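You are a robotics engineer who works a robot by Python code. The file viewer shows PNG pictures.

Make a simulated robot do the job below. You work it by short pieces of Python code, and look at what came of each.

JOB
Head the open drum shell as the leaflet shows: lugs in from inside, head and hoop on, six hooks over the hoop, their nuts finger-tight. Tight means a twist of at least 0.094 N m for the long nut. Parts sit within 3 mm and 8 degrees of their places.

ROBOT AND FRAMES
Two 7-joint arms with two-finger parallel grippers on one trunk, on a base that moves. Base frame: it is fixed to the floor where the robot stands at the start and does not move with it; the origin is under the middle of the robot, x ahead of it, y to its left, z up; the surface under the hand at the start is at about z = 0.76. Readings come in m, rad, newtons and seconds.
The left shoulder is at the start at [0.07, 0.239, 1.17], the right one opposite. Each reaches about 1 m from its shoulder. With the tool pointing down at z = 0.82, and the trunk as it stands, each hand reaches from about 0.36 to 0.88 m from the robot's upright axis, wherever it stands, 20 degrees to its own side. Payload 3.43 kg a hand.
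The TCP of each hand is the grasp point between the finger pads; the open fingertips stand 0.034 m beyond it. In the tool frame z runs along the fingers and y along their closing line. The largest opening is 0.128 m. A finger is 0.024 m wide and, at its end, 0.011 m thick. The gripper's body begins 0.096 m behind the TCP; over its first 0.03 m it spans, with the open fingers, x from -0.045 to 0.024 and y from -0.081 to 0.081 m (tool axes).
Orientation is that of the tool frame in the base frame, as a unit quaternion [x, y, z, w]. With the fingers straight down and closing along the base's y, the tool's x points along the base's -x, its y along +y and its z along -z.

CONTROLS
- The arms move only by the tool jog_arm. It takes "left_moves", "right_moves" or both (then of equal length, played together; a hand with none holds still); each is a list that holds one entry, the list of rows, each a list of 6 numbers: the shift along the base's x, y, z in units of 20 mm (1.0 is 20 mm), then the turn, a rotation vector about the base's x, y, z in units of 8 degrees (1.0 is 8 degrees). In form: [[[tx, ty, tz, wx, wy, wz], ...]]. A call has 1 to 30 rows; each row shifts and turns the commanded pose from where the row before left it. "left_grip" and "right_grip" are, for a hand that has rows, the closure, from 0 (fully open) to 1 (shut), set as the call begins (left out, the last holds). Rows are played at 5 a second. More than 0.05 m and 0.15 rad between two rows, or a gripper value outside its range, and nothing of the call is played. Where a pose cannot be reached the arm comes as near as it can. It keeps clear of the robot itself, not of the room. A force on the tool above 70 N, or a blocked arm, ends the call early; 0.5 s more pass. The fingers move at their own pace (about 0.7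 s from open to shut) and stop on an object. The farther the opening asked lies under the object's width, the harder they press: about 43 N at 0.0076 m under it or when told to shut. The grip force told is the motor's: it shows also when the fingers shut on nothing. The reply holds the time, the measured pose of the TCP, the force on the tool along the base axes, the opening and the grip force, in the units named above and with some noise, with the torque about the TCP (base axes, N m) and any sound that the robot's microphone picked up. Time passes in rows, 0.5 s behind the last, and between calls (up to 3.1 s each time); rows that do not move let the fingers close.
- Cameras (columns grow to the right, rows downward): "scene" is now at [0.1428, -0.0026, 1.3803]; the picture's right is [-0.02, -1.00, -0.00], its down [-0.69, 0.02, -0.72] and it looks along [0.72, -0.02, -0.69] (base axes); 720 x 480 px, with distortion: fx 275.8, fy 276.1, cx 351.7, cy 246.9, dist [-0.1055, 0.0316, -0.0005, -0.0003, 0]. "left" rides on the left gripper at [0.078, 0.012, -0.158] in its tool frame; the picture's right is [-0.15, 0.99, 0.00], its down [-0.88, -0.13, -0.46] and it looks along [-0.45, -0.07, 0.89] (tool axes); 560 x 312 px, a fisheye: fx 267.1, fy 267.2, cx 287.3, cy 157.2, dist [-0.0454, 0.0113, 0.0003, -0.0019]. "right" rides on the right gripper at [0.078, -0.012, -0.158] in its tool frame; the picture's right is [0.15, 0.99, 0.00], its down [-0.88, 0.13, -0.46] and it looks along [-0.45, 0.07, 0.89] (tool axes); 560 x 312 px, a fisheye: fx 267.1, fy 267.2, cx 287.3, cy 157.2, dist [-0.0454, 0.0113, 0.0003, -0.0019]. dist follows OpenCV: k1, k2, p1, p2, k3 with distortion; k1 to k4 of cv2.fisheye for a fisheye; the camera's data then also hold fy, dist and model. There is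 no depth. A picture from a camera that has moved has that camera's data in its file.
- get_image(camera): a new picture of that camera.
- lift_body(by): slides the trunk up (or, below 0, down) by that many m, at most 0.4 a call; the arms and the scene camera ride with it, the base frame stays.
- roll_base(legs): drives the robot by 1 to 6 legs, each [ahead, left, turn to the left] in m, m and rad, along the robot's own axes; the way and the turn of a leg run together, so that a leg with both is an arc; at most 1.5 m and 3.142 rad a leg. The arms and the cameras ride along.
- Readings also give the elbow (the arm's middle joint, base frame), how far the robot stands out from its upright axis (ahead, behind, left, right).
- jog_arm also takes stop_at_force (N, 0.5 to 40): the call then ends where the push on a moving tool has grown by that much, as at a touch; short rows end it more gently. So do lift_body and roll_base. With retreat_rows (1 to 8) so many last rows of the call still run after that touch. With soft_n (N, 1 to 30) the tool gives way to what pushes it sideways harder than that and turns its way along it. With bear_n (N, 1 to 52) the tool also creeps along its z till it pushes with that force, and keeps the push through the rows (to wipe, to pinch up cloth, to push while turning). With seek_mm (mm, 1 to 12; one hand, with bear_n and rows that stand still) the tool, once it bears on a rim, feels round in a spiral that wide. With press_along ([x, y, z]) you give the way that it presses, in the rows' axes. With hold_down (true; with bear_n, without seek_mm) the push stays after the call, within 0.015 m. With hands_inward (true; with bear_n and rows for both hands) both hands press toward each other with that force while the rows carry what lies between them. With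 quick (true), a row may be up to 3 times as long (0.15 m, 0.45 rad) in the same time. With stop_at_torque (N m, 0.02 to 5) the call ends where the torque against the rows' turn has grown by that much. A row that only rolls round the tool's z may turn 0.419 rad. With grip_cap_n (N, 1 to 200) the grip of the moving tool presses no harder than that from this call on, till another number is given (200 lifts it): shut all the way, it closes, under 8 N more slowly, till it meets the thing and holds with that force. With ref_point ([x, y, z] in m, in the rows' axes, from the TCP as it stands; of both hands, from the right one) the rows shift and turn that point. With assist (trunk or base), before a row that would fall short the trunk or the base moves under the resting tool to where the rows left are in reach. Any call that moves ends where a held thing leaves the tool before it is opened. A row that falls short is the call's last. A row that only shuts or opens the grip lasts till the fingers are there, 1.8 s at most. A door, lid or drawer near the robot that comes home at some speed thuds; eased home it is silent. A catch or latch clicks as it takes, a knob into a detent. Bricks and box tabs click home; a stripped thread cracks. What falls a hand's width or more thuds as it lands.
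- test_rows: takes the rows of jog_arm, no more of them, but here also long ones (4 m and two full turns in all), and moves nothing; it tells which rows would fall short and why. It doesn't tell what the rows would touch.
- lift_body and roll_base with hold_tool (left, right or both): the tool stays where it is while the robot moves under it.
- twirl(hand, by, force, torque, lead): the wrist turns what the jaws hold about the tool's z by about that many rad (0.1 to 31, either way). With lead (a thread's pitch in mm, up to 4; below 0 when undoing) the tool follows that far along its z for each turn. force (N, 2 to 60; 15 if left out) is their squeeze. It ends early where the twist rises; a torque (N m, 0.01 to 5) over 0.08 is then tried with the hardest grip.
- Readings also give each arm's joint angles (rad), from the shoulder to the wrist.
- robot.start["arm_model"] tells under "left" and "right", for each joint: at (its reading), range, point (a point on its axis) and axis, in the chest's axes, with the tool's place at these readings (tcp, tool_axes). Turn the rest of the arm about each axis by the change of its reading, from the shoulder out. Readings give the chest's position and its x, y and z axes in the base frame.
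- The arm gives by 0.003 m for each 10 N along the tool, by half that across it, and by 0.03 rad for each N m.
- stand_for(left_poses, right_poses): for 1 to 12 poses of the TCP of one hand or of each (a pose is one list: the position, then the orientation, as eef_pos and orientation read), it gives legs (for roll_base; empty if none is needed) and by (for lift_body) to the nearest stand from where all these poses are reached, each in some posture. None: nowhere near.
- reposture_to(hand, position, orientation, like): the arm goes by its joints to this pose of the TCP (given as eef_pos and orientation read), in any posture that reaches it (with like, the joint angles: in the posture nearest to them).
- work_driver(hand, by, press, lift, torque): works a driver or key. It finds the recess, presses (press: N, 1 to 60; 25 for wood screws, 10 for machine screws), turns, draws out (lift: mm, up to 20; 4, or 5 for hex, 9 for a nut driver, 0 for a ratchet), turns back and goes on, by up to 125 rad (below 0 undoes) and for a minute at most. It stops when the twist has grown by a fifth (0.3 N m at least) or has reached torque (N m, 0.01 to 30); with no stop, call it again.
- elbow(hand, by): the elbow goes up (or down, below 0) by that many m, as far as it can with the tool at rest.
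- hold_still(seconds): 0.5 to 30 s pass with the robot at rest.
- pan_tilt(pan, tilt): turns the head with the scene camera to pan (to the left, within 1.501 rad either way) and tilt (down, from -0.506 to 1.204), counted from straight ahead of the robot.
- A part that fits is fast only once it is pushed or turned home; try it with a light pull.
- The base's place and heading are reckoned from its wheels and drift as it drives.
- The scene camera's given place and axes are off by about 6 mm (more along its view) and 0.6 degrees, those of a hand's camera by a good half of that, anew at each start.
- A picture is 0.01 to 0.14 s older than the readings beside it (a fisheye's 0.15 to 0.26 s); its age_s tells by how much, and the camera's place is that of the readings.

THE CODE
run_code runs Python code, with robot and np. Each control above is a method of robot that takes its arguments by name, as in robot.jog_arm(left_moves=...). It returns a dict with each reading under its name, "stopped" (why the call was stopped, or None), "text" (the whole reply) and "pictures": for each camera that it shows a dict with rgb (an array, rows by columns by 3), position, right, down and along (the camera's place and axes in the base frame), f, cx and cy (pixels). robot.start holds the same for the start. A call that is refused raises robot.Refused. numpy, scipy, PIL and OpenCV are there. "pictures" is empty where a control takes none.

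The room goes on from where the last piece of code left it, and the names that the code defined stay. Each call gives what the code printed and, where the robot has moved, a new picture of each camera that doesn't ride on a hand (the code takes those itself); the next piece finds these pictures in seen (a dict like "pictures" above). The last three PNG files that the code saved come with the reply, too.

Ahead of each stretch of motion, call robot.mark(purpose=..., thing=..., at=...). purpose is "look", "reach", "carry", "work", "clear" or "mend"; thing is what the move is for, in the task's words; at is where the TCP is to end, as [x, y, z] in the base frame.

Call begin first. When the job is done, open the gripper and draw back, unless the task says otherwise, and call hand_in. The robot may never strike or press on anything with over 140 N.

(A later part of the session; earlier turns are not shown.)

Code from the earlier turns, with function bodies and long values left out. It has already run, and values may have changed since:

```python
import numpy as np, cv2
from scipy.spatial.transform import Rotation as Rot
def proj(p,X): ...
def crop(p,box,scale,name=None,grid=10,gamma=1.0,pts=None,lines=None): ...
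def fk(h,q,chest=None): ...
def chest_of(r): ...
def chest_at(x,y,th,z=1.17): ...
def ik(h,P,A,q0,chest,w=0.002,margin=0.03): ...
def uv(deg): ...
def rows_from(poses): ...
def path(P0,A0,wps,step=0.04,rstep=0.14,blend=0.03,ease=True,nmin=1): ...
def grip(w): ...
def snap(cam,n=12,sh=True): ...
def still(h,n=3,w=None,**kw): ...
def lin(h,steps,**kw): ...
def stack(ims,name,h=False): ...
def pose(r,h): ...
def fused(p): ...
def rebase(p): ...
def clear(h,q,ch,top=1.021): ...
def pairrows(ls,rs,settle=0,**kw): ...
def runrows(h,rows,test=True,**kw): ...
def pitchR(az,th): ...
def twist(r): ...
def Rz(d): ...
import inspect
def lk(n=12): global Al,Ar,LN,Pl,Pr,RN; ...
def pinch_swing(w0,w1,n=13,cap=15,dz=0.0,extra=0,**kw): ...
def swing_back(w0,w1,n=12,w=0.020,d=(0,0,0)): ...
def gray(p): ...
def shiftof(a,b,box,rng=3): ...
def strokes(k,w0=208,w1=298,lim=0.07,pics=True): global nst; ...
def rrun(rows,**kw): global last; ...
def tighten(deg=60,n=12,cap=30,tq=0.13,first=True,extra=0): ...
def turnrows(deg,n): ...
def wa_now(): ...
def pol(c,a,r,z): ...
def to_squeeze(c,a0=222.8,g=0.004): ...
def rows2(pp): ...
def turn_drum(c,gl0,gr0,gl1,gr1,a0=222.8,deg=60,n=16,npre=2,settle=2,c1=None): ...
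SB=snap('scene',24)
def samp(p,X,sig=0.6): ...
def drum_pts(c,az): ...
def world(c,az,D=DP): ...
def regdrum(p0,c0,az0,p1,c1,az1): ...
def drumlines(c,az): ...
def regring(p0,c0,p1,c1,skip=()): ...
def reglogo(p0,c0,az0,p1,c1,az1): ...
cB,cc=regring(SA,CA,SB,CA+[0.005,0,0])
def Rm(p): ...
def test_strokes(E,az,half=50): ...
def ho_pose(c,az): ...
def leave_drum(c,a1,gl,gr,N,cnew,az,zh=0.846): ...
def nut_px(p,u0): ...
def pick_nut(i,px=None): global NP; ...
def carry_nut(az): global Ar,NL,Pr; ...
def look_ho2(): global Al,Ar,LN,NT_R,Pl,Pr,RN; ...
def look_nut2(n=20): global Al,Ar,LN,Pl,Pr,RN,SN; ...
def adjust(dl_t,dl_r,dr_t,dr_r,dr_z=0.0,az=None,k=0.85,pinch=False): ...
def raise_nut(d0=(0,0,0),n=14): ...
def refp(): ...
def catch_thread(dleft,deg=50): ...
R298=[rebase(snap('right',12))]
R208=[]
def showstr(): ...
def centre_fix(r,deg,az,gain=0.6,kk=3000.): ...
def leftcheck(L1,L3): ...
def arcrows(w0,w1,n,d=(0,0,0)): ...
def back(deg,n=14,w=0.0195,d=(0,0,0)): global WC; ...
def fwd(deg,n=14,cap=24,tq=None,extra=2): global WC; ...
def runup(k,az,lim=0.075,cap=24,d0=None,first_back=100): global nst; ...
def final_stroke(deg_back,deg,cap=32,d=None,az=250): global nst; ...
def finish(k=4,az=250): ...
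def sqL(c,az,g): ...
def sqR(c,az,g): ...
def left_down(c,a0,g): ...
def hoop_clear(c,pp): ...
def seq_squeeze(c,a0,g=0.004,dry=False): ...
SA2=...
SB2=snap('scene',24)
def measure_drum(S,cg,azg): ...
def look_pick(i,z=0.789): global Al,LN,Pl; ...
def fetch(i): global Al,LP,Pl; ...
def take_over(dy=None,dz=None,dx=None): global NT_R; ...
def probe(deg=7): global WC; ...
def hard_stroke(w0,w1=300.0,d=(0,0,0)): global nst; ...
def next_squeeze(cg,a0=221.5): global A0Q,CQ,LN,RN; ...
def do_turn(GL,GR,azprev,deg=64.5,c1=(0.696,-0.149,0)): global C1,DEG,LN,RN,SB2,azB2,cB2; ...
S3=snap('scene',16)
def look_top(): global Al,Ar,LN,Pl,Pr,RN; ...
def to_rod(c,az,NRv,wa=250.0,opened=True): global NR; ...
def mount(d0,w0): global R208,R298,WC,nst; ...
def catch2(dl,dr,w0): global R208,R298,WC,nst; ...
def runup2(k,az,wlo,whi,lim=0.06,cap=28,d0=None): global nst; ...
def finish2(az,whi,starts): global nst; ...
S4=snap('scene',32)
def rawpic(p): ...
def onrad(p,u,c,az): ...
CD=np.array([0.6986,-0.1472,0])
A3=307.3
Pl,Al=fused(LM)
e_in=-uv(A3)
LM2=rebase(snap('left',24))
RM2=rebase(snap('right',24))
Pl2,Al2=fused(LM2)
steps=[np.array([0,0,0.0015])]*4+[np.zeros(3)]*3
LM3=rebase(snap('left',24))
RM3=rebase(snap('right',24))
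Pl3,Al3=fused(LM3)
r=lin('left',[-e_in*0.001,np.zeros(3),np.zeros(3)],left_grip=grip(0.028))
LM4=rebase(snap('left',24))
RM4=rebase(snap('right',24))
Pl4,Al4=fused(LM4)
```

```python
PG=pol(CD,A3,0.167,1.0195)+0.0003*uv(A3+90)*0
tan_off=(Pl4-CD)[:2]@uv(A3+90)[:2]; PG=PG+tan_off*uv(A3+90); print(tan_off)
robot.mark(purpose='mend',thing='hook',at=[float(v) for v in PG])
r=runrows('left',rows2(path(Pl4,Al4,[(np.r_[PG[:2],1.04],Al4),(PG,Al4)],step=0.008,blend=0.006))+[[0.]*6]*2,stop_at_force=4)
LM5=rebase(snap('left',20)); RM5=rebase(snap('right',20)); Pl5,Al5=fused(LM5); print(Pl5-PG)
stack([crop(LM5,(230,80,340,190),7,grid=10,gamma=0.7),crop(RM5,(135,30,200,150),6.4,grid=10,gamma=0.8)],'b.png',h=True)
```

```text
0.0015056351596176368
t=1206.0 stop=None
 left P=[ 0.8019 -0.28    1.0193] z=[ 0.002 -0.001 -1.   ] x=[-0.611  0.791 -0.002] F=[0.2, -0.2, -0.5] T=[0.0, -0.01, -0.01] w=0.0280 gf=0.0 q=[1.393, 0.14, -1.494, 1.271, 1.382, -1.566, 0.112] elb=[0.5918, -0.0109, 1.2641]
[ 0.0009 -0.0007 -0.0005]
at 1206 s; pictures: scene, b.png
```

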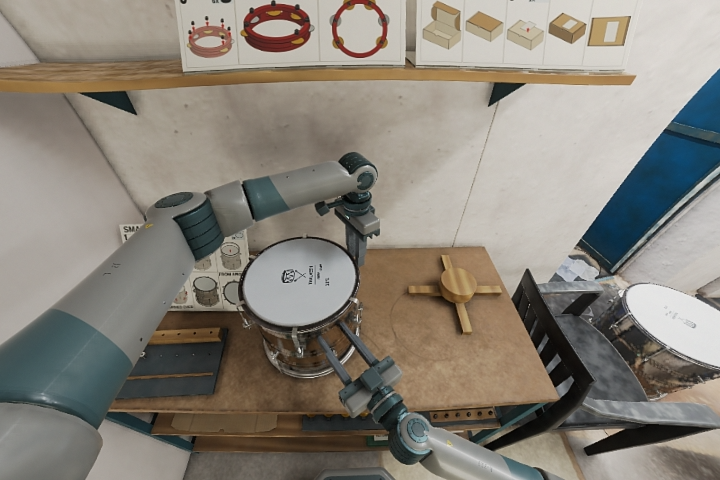

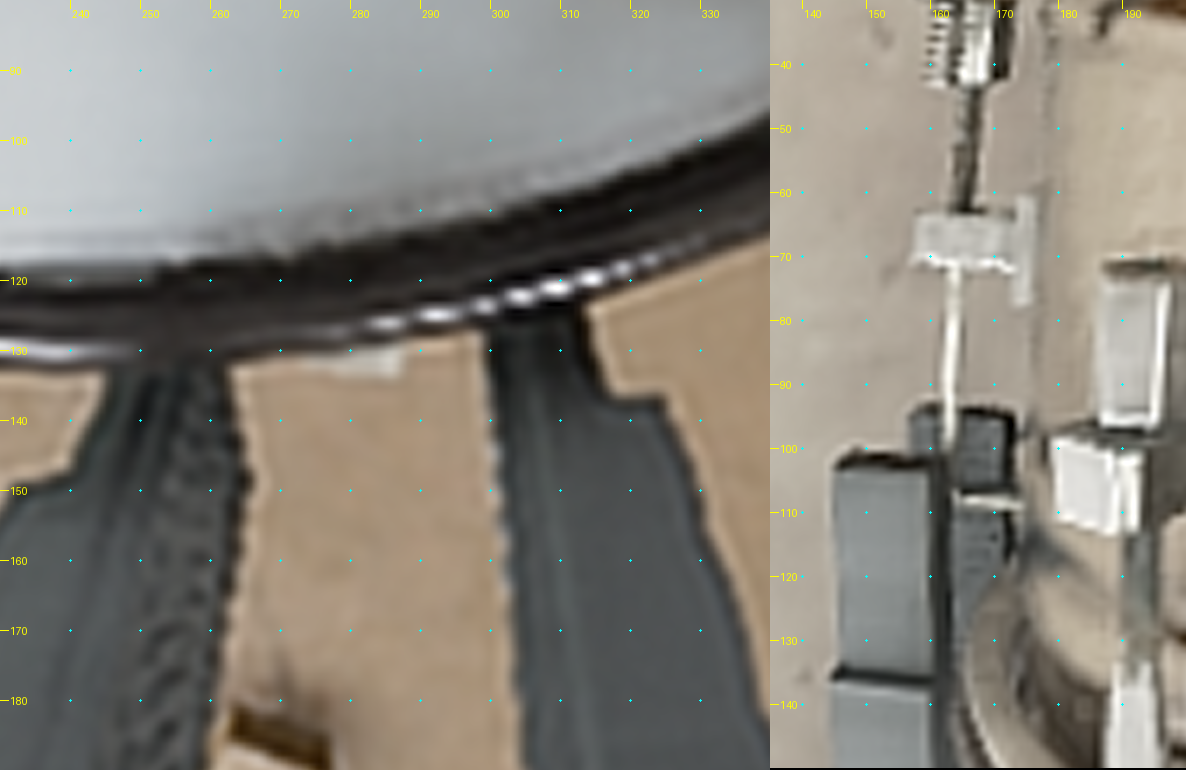

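```python
r=still('left',2,w=0.0,grip_cap_n=36)
PH0,AH0=fused(rebase(snap('left',8))); print(PH0)
EY=pol(CD,A3,0.1595,0.943)+tan_off*uv(A3+90); axis_t=uv(A3+90)
def hookpose(th,s,dr=0.0):
    R_=Rot.from_rotvec(np.radians(th)*axis_t).as_matrix(); return EY+dr*uv(A3)+R_@(PH0+[0,0,s]-EY),R_@AH0
print((hookpose(10,0)[0]-PH0)@uv(A3))
HS=[(0,0),(3,0.002),(7,0.003),(11,0.0035),(13.5,0.004),(13.5,0.006),(13,0.009),(12.5,0.012),(12,0.015),(11.5,0.018),(11,0.020),(11,0.022)]
r=runrows('left',rows2([hookpose(*h) for h in HS])+[[0.]*6]*3,stop_at_force=6); print(r.get('left_mean force'))
def mendlook():
    global LM6,RM6,Pl6,Al6
    LM6=rebase(snap('left',20)); RM6=rebase(snap('right',20)); Pl6,Al6=fused(LM6); print(Pl6)
    stack([crop(LM6,(230,80,340,190),7,grid=10,gamma=0.7),crop(RM6,(135,30,200,150),6.4,grid=10,gamma=0.8)],'b.png',h=True)
mendlook()
```

```text
t=1207.2 stop=None
 left P=[ 0.8017 -0.28    1.0193] z=[ 0.004  0.003 -1.   ] x=[-0.607  0.795 -0.   ] F=[-0.5, -0.1, 0.6] T=[0.0, 0.01, -0.02] w=0.0092 gf=36.5 q=[1.393, 0.14, -1.496, 1.272, 1.381, -1.566, 0.106] elb=[0.5935, -0.0071, 1.2624]
[ 0.8017 -0.2798  1.019 ]
0.013062992497967652
t=1210.2 stop=None
 left P=[ 0.812  -0.2954  1.0382] z=[-0.108  0.155 -0.982] x=[-0.597  0.78   0.189] F=[-0.5, 1.1, -3.1] T=[-0.03, -0.05, 0.0] w=0.0091 gf=36.7 q=[1.445, -0.035, -1.524, 0.986, 1.428, -1.733, 0.002] elb=[0.6041, -0.0835, 1.2845]
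[-0.47, 0.33, -2.9]
[ 0.8123 -0.2952  1.0385]
at 1210 s; pictures: scene, b.png
```

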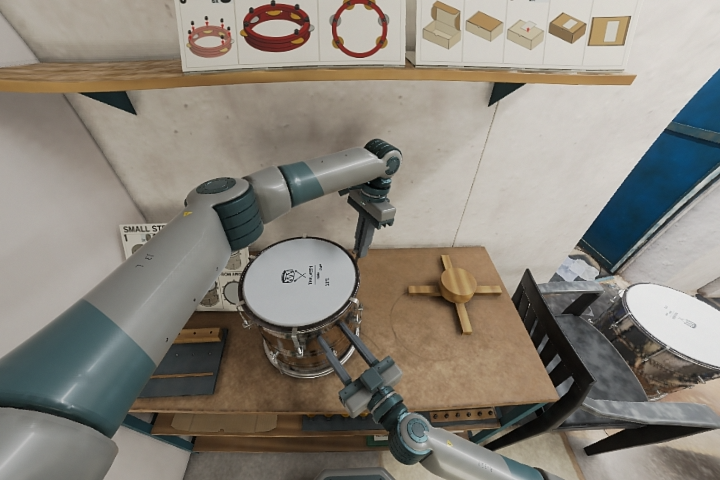

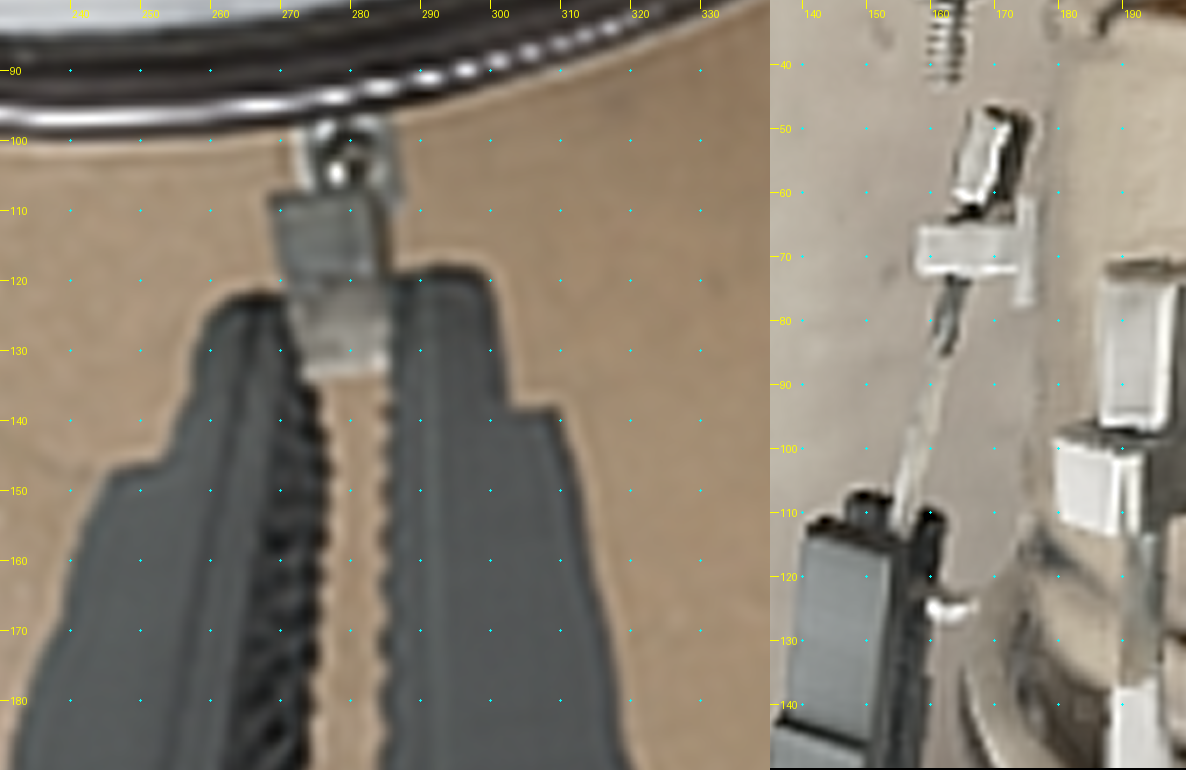

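```python
HS=[(11,0.022),(9.5,0.022),(8,0.0225),(7.8,0.0235),(7.8,0.0245),(7.8,0.0255),(7.8,0.0265)]
r=runrows('left',rows2([hookpose(*h) for h in HS])+[[0.]*6]*3); print(r.get('left_mean force')); mendlook()
```

```text
t=1212.1 stop=None
 left P=[ 0.8083 -0.2904  1.0432] z=[-0.08   0.113 -0.99 ] x=[-0.602  0.787  0.138] F=[-1.1, 1.8, -4.9] T=[-0.04, 0.14, 0.03] w=0.0091 gf=37.0 q=[1.449, 0.017, -1.517, 1.075, 1.44, -1.695, 0.038] elb=[0.6023, -0.0591, 1.2884]
[-1.59, 1.73, -4.62]
[ 0.8085 -0.2903  1.043 ]
at 1212 s; pictures: scene, b.png
```

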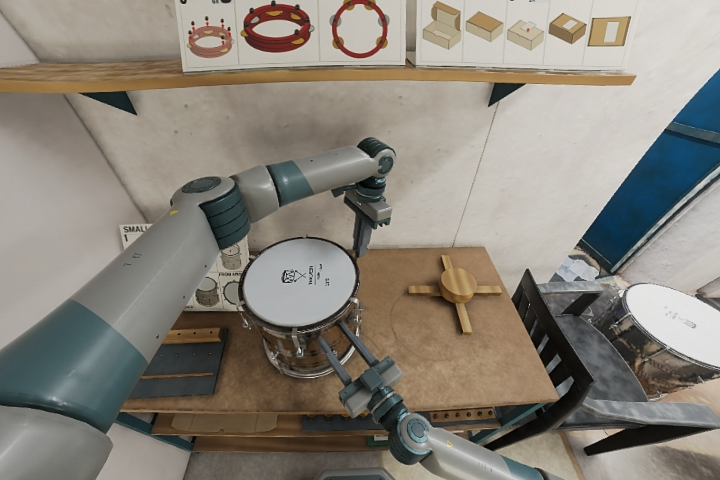

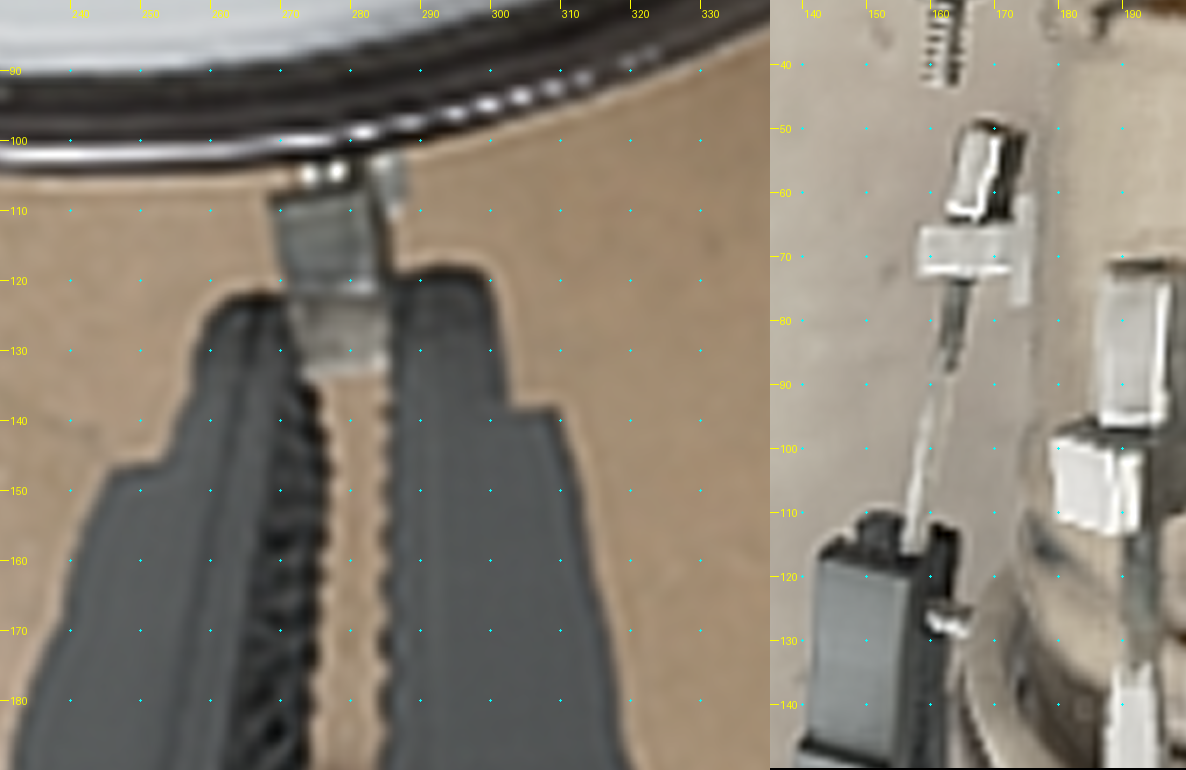

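```python
HS=[(7.8,0.0265),(6.6,0.027),(5.4,0.0275),(4.2,0.0275),(3.0,0.0275)]
r=runrows('left',rows2([hookpose(*h) for h in HS])+[[0.]*6]*3,stop_at_force=8); print(r.get('left_mean force')); mendlook()
```

```text
t=1213.7 stop=None
 left P=[ 0.8062 -0.2858  1.0462] z=[-0.029  0.045 -0.999] x=[-0.606  0.793  0.054] F=[3.7, -3.5, -4.9] T=[-0.07, -0.06, -0.04] w=0.0091 gf=35.9 q=[1.436, 0.093, -1.491, 1.208, 1.419, -1.637, 0.091] elb=[0.5977, -0.0274, 1.2817]
[3.75, -2.79, -5.45]
[ 0.8061 -0.2858  1.0459]
at 1214 s; pictures: scene, b.png
```

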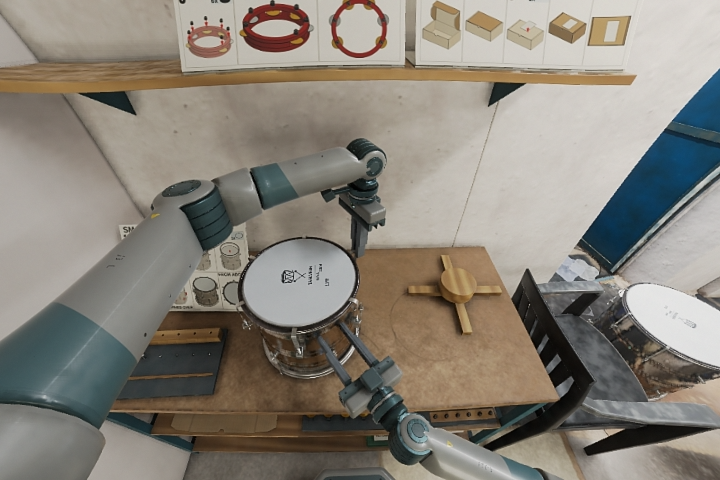

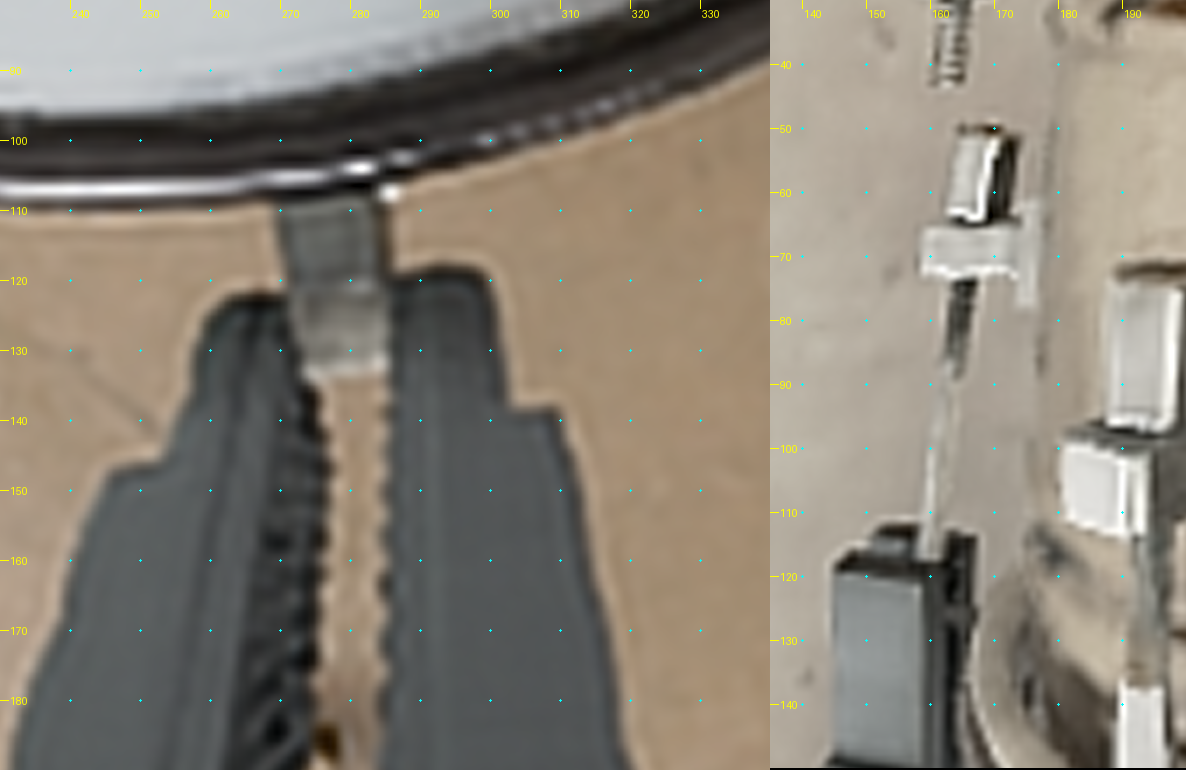

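```python
ims=[]
for i in (0,1,2,3,4,5):
    p=rawpic(R208[i]); u=proj(p,pol(CD,307.5,0.1585,0.945))[0]
    ims.append(crop(p,(u[0]-14,u[1]-24,u[0]+14,u[1]+28),9,grid=10,gamma=0.8,lines=[[pol(CD,307.5,0.1585,0.915),pol(CD,307.5,0.1585,0.99)]]))
stack(ims,'a.png',h=True)
ims=[]
for S_,c_,a_ in ((SB,cB,248.2+60),(SA2,cB,248.2+60),(SB2,np.array([0.7008,-0.1464,0]),306.1),(S3,np.array([0.6968,-0.1473,0]),306.1),(S4,CD,306.6)):
    u=proj(S_,pol(c_,a_+1,0.15,1.026))[0]
    ims.append(crop(S_,(u[0]-9,u[1]-9,u[0]+9,u[1]+12),17,grid=5,gamma=0.8))
stack(ims,'b.png',h=True)
ims=[]
for i in (0,1,2,3,4,6,9,13,18):
    p=rawpic(R298[i]); u=proj(p,pol(CD,307.5,0.1585,0.955))[0]
    ims.append(crop(p,(u[0]-22,u[1]-30,u[0]+18,u[1]+40),4.4,grid=20,gamma=0.8))
stack(ims,'c.png',h=True)
```

```text
at 1214 s; pictures: a.png, b.png, c.png
```

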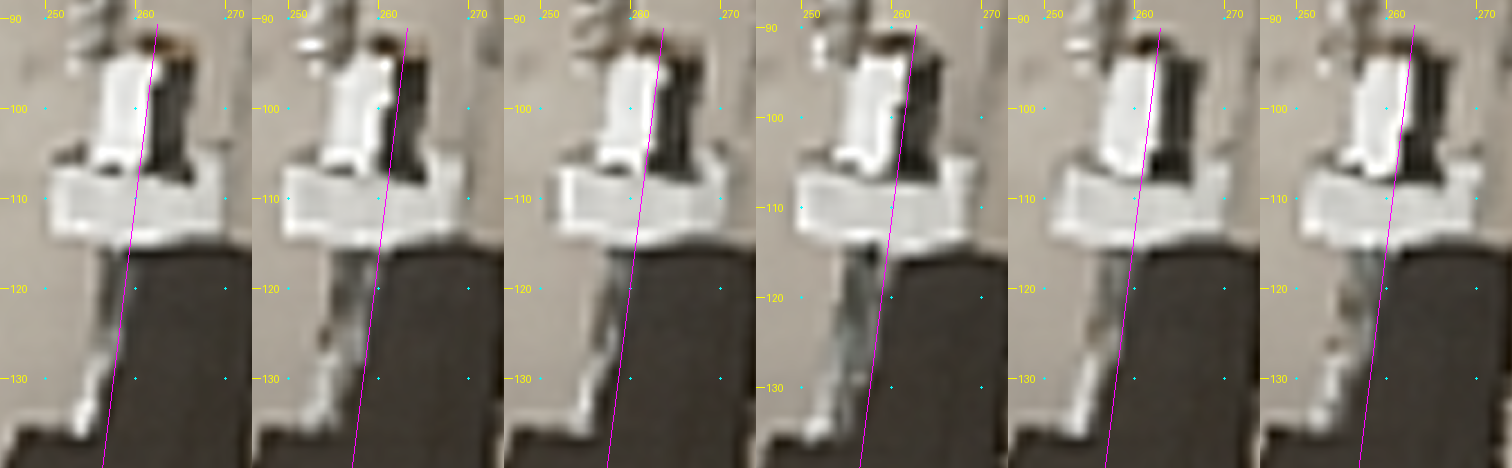

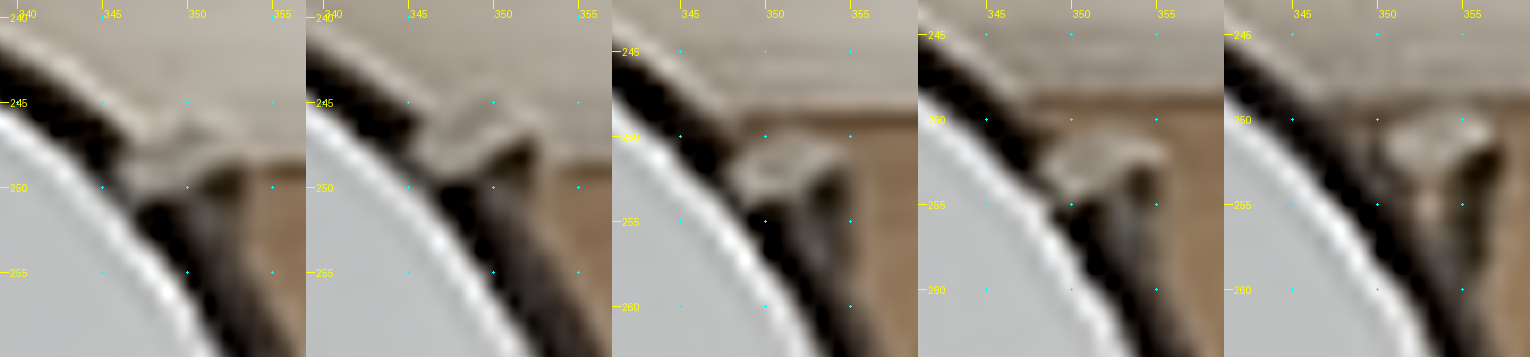

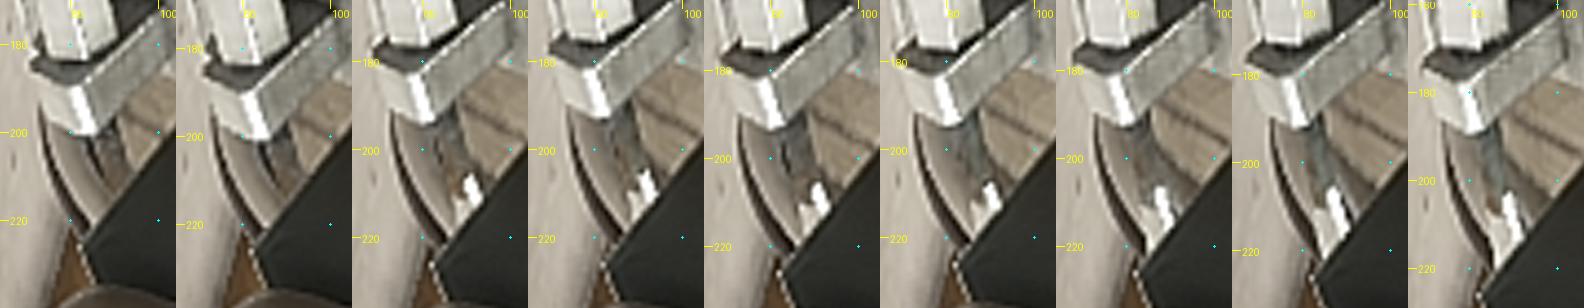

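```python
Pr0,Ar0=pose(last,'right'); AP=281.0
PPr=pol(CD,AP,0.1425+0.034,1.045); APr=pitchR(AP+180,0)
pp=path(Pr0,Ar0,[(Pr0-0.045*Ar0[:,2]+[0,0,0.01],Ar0),(pol(CD,250,0.235,1.03),pitchR(250+180,0)),(pol(CD,AP,0.205,1.052),APr),(PPr,APr)],blend=0.02,step=0.03)
rows=rows2(pp)+[[0.]*6]
robot.mark(purpose='mend',thing='hoop',at=[float(v) for v in PPr-[0,0,0.008]])
r=runrows('right',rows,right_grip=grip(0.004))
RM7=rebase(snap('right',16)); Pr,Ar=fused(RM7); print(Pr-PPr,r['left_ft_force'])
LM7=rebase(snap('left',12))
stack([crop(RM7,(120,20,400,220),3.5,grid=50,gamma=0.8),crop(LM7,(200,60,480,200),3.5,grid=50,gamma=0.8)],'b.png')
```

```text
t=1217.6 stop=None
 right P=[ 0.7292 -0.3222  1.0455] z=[-0.194  0.981  0.003] x=[ 0.001  0.003 -1.   ] F=[0.2, 0.5, 0.5] T=[0.0, 0.0, -0.01] w=0.0033 gf=0.1 q=[0.682, 0.592, -0.853, 1.461, -0.716, 1.07, 1.583] elb=[0.4967, -0.7462, 1.0655]
[-0.0027 -0.0012  0.0005] [2.5, -4.0, -6.6]
at 1218 s; pictures: scene, b.png
```

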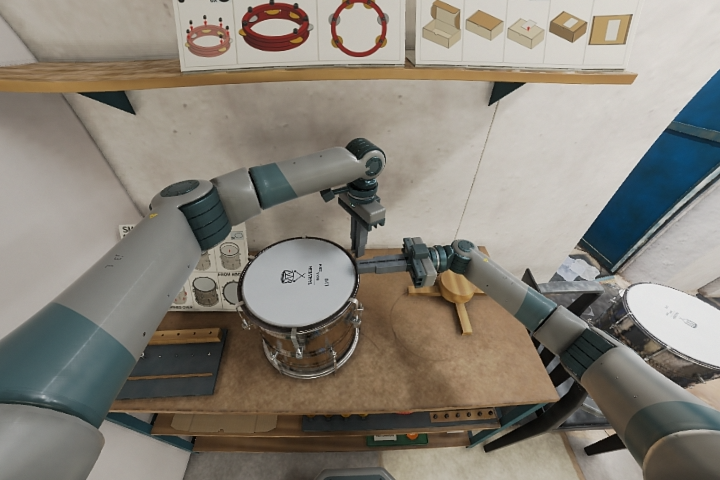

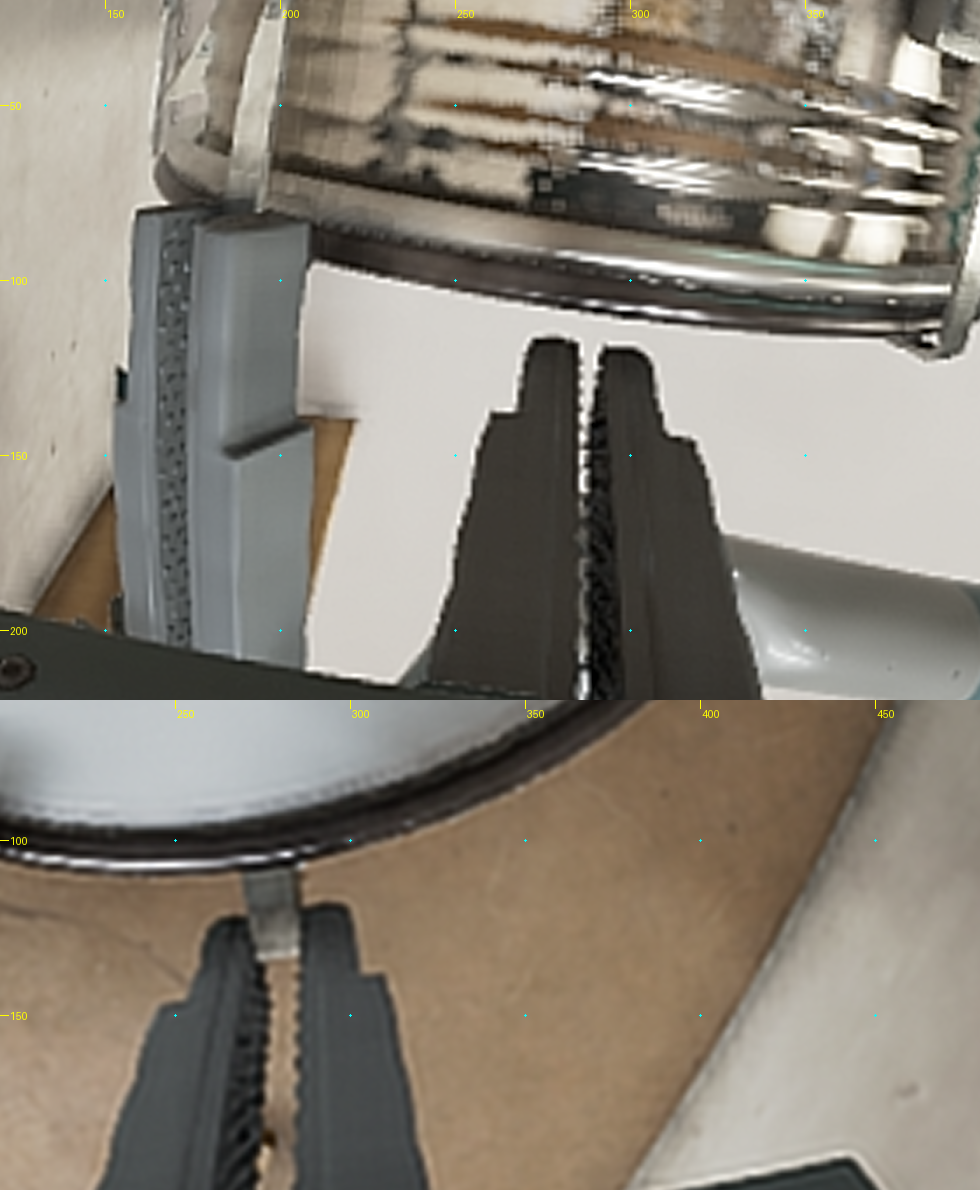

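```python
d=-0.002*uv(AP)
r=lin('right',[d+[0,0,-0.004],[0,0,-0.003],[0,0,-0.002],[0,0,-0.002],[0,0,-0.0015]]+[[0,0,0]]*3); print(r['right_mean force'],r['left_mean force'],pose(r,'left')[0])
```

```text
t=1219.2 stop=None
 right P=[ 0.7301 -0.3185  1.0371] z=[-0.196  0.98   0.017] x=[-0.001  0.017 -1.   ] F=[-1.5, -0.4, 11.1] T=[0.29, 0.11, 0.04] w=0.0033 gf=0.1 q=[0.675, 0.572, -0.853, 1.429, -0.707, 1.086, 1.553] elb=[0.494, -0.7406, 1.0589]
[-1.38, -0.39, 10.42] [4.26, -4.1, -6.21] [ 0.8058 -0.2857  1.0463]
at 1219 s; pictures: scene
```

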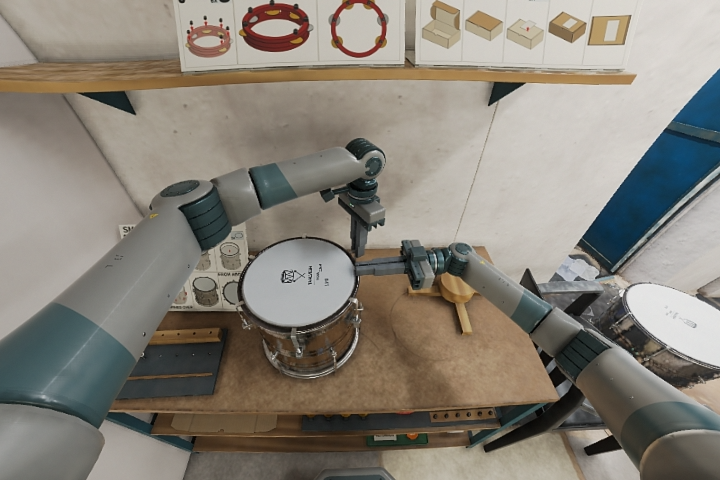

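```python
eo=uv(A3); Z=np.array([0,0,1.])
L=[0.0013*eo,0.0013*eo,0.0015*Z,0.0015*Z,0.0012*Z,0*Z,0*Z,0*Z]; Rr_=[-0.002*Z,-0.002*Z,-0.001*Z]+[0*Z]*5
r=pairrows(L,Rr_); print(pose(r,'left')[0])
LM7=rebase(snap('left',16)); RM7=rebase(snap('right',16))
stack([crop(LM7,(240,85,320,150),8,grid=10,gamma=0.7),crop(RM7,(150,0,250,110),4.7,grid=10,gamma=0.8)],'b.png',h=True)
```

```text
t=1220.9 stop=None
 left P=[ 0.8058 -0.2857  1.0465] z=[-0.028  0.043 -0.999] x=[-0.606  0.794  0.051] F=[-0.5, 0.7, -19.2] T=[-0.17, -0.07, -0.05] w=0.0091 gf=36.2 q=[1.436, 0.094, -1.487, 1.211, 1.417, -1.635, 0.091] elb=[0.601, -0.026, 1.2827]
 right P=[ 0.7302 -0.3186  1.0368] z=[-0.2    0.979  0.031] x=[-0.002  0.031 -1.   ] F=[-3.7, -1.8, 20.4] T=[0.53, 0.2, 0.08] w=0.0033 gf=0.9 q=[0.672, 0.567, -0.846, 1.415, -0.696, 1.098, 1.541] elb=[0.497, -0.7375, 1.0568]
mid [ 0.768  -0.3021  1.0416] half 0.0415 squeeze L -2.4 R 1.7 sum [-4.2 -1.1  1.2] {'left_mean force': [0.23, 0.28, -17.39], 'right_mean force': [-3.74, -2.18, 21.76]}
[ 0.8058 -0.2857  1.0465]
at 1221 s; pictures: scene, b.png
```

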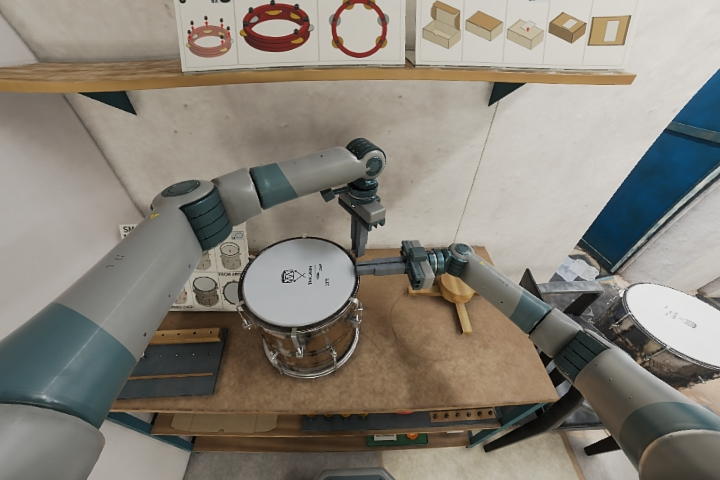

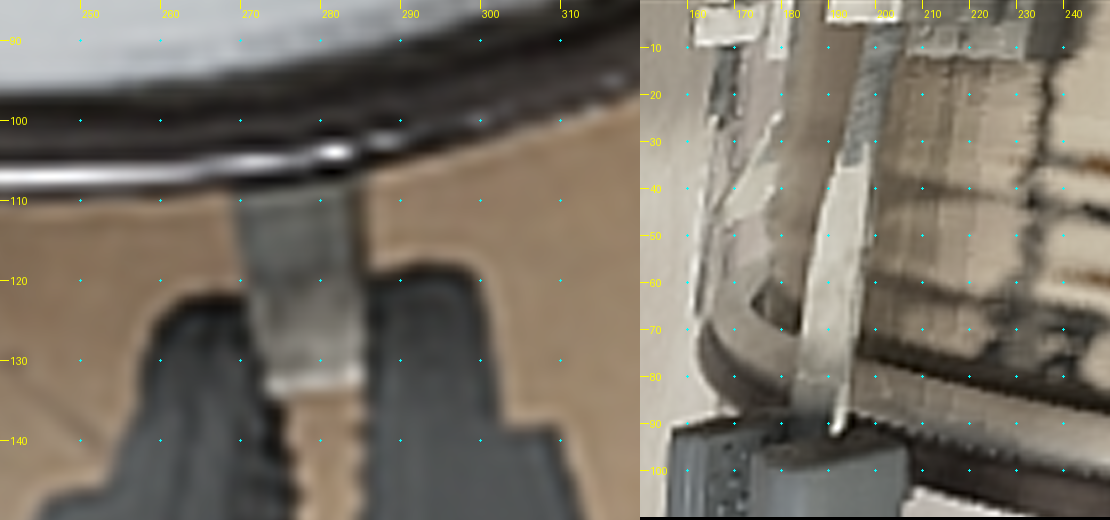

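```python
r=pairrows([-0.0015*eo]*3+[0*Z]*3,[0*Z]*6); print(pose(r,'left')[0])
LM8=rebase(snap('left',16)); RM8=rebase(snap('right',16)); print(shiftof(LM7,LM8,(245,92,315,104),rng=8))
stack([crop(LM8,(240,85,320,150),8,grid=10,gamma=0.7),crop(RM8,(150,0,250,110),4.7,grid=10,gamma=0.8)],'b.png',h=True)
```

```text
t=1222.4 stop=None
 left P=[ 0.8058 -0.2862  1.0468] z=[-0.021  0.035 -0.999] x=[-0.607  0.793  0.04 ] F=[6.8, -5.7, -17.8] T=[-0.21, -0.1, -0.02] w=0.0091 gf=36.2 q=[1.435, 0.106, -1.484, 1.23, 1.415, -1.632, 0.098] elb=[0.5994, -0.0227, 1.2807]
 right P=[ 0.7302 -0.318   1.0363] z=[-0.197  0.98   0.032] x=[-0.003  0.032 -0.999] F=[-4.8, 1.7, 21.9] T=[0.61, 0.2, 0.1] w=0.0036 gf=0.5 q=[0.67, 0.565, -0.848, 1.419, -0.696, 1.094, 1.541] elb=[0.4936, -0.7342, 1.0579]
mid [ 0.768  -0.3021  1.0415] half 0.0414 squeeze L 1.8 R 0.9 sum [ 2.  -4.   4.1] {'left_mean force': [5.25, -6.44, -20.23], 'right_mean force': [-4.07, 0.02, 21.75]}
[ 0.8058 -0.2862  1.0468]
(0.974, np.float64(1.5), np.float64(0.3))
at 1222 s; pictures: scene, b.png
```

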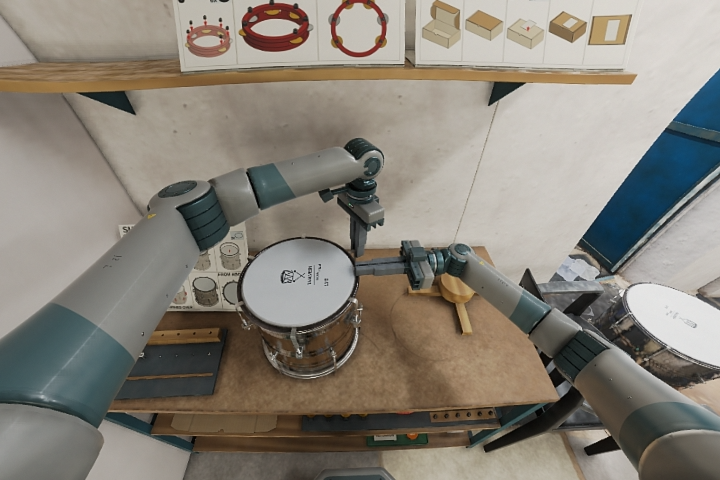

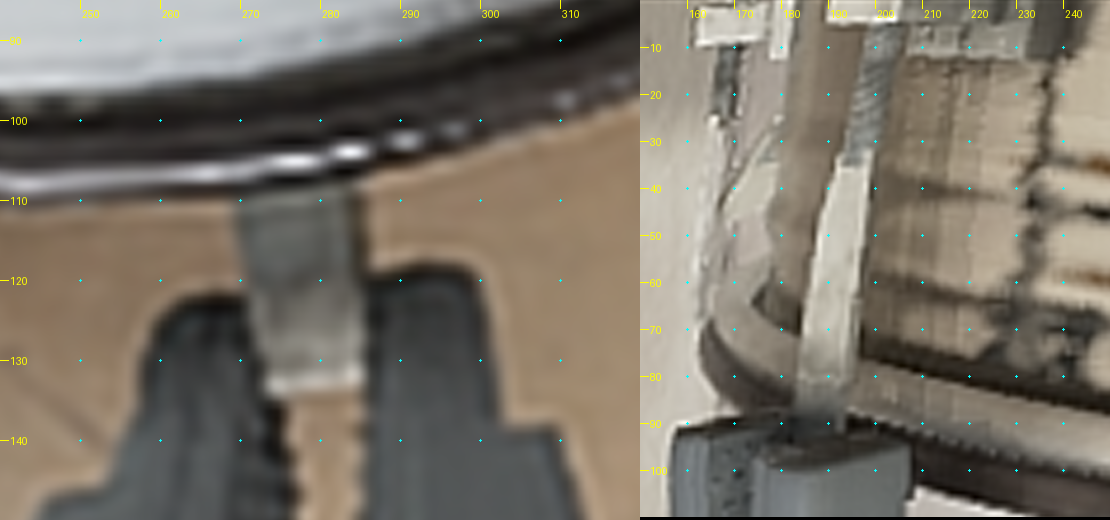

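```python
N3=pol(CD,A3+0.5,0.158,0); NR=np.array([-0.0222,0,0.0262])
tgt=lambda w,s=0.0262:(np.r_[N3[:2],0.914]+s*uv(w),pitchR(w+180,0))
Pr0,Ar0=pose(last,'right')
pp=path(Pr0,Ar0,[(Pr0-0.06*Ar0[:,2]+[0,0,0.01],Ar0),tgt(281,0.07),tgt(281)],step=0.05,ease=False)
for w1 in (292,296,300,304):
    print(w1,robot.test_rows(right_moves=[rows_from(pp+[tgt(w) for w in np.linspace(281,w1,5)[1:]]+[tgt(w) for w in np.linspace(w1,244,9)[1:]])])['text'])
ch=chest_of(last); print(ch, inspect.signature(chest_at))
for dz in (0,-0.06,-0.1,-0.14,-0.18):
    c2=(ch[0]+np.array([0,0,dz]),ch[1]) if isinstance(ch,tuple) else None
    out=[]
    q=np.array([0.68,0.5,-0.85,1.2,-0.7,1.2,1.5])
    for w in (244,281,296,304):
        q,e_=ik('right',*tgt(w),q,c2)[:2]; out.append((w,round(q[3],2),round(q[5],2),round(e_,4)))
    ql,el=ik('left',*pose(last,'left'),np.array(last['left_joint angles']),c2)[:2]
    print(dz,out,'left',np.round(ql,2),round(el,4),np.round(fk('left',ql,c2)[2][3],2),{k:round(float(v),3) for k,v in clear('left',ql,c2,1.03).items()})
```

```text
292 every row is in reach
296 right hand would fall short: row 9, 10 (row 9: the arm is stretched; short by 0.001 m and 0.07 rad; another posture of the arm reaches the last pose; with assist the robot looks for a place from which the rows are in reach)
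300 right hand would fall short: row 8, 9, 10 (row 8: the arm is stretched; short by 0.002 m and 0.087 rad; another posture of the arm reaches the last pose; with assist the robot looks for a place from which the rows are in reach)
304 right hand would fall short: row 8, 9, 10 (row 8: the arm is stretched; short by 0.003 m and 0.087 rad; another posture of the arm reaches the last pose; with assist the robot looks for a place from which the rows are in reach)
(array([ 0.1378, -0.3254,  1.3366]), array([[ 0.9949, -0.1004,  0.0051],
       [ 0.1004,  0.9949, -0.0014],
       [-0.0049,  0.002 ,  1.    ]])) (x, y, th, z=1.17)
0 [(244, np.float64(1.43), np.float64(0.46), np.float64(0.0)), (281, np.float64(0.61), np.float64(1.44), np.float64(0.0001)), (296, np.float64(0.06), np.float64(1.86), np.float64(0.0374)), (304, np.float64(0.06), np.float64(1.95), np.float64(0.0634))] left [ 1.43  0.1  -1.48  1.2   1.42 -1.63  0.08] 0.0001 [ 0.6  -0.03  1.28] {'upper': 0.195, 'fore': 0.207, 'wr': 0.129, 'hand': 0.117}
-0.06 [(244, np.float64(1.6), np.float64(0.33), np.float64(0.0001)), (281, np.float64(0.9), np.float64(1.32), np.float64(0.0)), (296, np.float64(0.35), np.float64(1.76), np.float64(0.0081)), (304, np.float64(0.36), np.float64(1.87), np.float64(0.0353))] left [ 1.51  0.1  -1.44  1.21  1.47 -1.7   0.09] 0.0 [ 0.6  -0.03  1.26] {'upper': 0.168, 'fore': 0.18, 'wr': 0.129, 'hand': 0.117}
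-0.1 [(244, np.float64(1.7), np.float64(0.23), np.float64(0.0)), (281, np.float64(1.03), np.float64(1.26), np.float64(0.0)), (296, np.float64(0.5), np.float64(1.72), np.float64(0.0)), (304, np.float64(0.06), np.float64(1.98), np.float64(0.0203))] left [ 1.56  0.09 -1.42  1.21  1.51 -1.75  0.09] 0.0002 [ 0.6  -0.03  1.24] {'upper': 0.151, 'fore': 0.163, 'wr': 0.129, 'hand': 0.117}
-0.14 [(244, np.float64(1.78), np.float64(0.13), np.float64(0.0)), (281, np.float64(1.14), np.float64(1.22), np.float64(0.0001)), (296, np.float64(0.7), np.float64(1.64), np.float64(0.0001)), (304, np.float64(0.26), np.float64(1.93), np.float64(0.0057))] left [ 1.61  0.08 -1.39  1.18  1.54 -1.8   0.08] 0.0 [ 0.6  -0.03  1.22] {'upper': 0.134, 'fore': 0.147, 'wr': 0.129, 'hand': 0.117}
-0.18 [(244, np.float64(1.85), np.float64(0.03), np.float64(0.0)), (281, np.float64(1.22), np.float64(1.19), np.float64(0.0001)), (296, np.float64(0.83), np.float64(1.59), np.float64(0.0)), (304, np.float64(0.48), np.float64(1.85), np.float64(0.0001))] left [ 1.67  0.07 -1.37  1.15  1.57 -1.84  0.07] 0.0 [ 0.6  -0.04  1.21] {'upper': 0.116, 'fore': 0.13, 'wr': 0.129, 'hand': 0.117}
at 1222 s; pictures: scene
```

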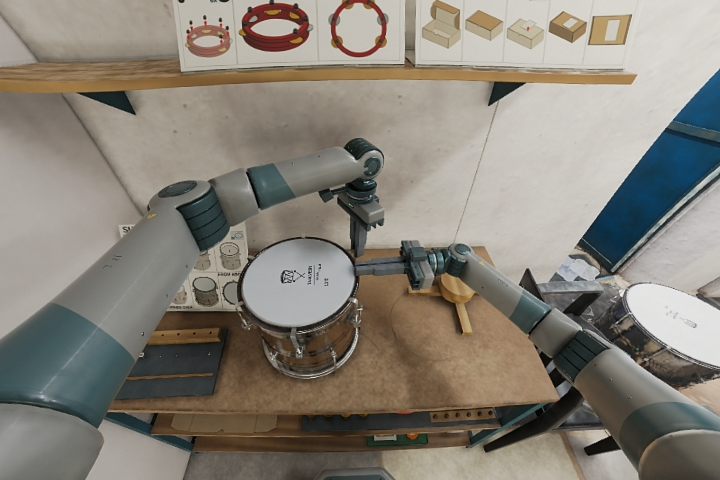

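```python
Pl0,Al0=pose(last,'left'); tipP=pol(CD,A3,0.1515,1.026)+tan_off*uv(A3+90)
def about(pt,th,P,A,d=np.zeros(3)):
    R_=Rot.from_rotvec(np.radians(th)*axis_t).as_matrix(); return pt+R_@(P-pt)+d,R_@A
d1=0.0045*eo-0.004*Z
pp=[(Pl0,Al0),about(tipP,0,Pl0,Al0,d1*0.5),about(tipP,0,Pl0,Al0,d1)]+[about(tipP,t,Pl0,Al0,d1) for t in (1.3,2.6,3.9,5.2)]
r=runrows('left',rows2(pp)+[[0.]*6]*3); print(r['left_mean force'])
LM9=rebase(snap('left',16)); RM9=rebase(snap('right',16))
stack([crop(LM9,(240,85,320,150),8,grid=10,gamma=0.7),crop(RM8,(170,0,240,110),4.7,grid=10,gamma=0.8),crop(RM9,(170,0,240,110),4.7,grid=10,gamma=0.8)],'b.png',h=True)
```

```text
t=1224.3 stop=None
 left P=[ 0.8072 -0.2877  1.0453] z=[-0.082  0.109 -0.991] x=[-0.602  0.787  0.137] F=[0.5, -0.8, -5.5] T=[-0.15, -0.2, -0.03] w=0.0091 gf=36.2 q=[1.447, 0.031, -1.508, 1.098, 1.433, -1.702, 0.044] elb=[0.6028, -0.0522, 1.2856]
[0.72, 0.12, -5.71]
at 1224 s; pictures: scene, b.png
```

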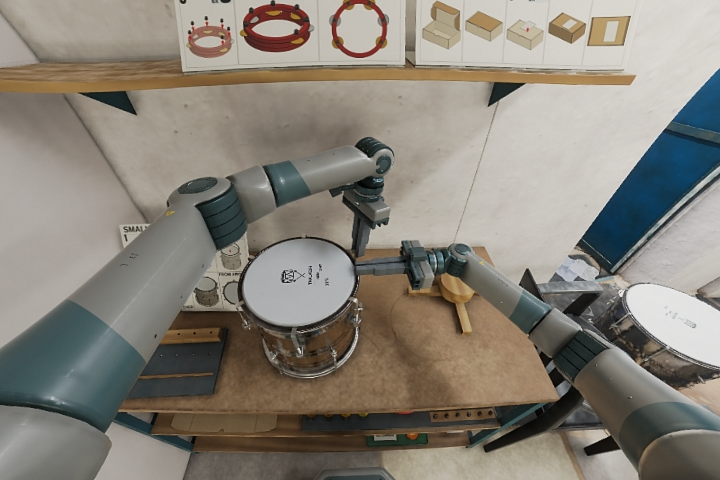

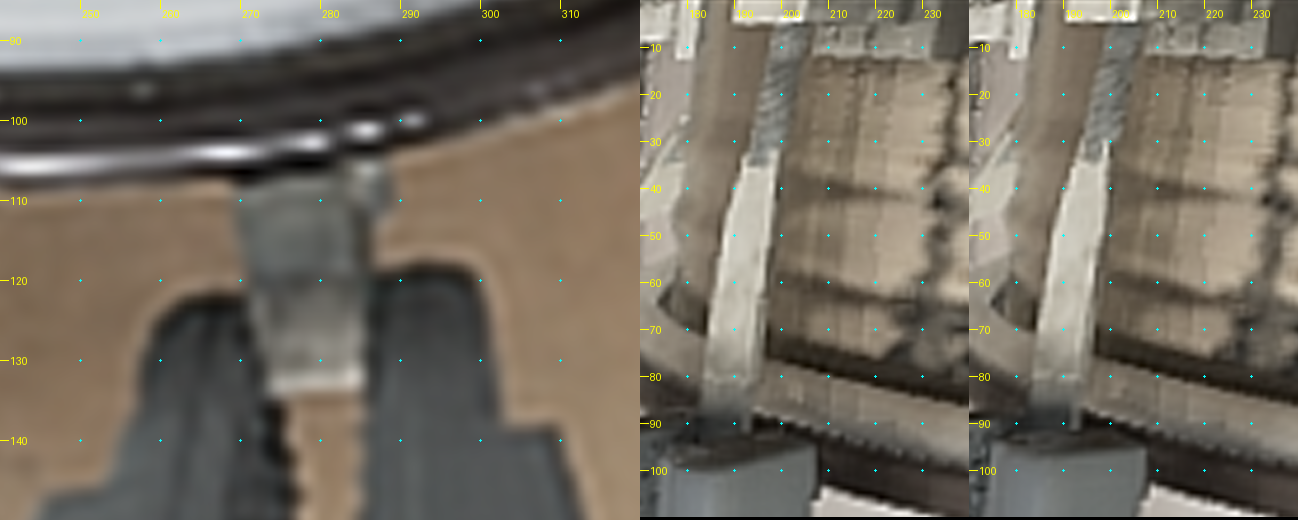

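```python
r=pairrows([0.002*Z,0.002*Z,0*Z,-0.0012*eo,-0.0012*eo,-0.0012*eo,-0.0012*eo]+[0*Z]*3,[0*Z]*10); print(pose(r,'left')[0])
LM10=rebase(snap('left',16)); RM10=rebase(snap('right',16))
stack([crop(LM10,(240,85,320,150),8,grid=10,gamma=0.7),crop(RM9,(170,0,240,110),4.7,grid=10,gamma=0.8),crop(RM10,(170,0,240,110),4.7,grid=10,gamma=0.8)],'b.png',h=True)
```

```text
t=1226.4 stop=None
 left P=[ 0.8059 -0.2871  1.045 ] z=[-0.077  0.105 -0.991] x=[-0.597  0.791  0.13 ] F=[7.4, -5.9, -16.1] T=[-0.25, -0.26, -0.09] w=0.0091 gf=35.7 q=[1.445, 0.045, -1.503, 1.126, 1.433, -1.7, 0.052] elb=[0.6016, -0.0493, 1.2847]
 right P=[ 0.7304 -0.3177  1.0363] z=[-0.194  0.981  0.031] x=[-0.002  0.031 -1.   ] F=[-1.6, 0.2, 20.0] T=[0.58, 0.2, 0.02] w=0.0036 gf=0.4 q=[0.67, 0.565, -0.846, 1.419, -0.696, 1.093, 1.541] elb=[0.4936, -0.7342, 1.0579]
mid [ 0.7682 -0.3024  1.0406] half 0.0410 squeeze L 2.9 R -0.7 sum [ 5.8 -5.7  3.9] {'left_mean force': [7.31, -5.51, -14.21], 'right_mean force': [-2.46, 1.52, 21.22]}
[ 0.8059 -0.2871  1.045 ]
at 1226 s; pictures: scene, b.png
```

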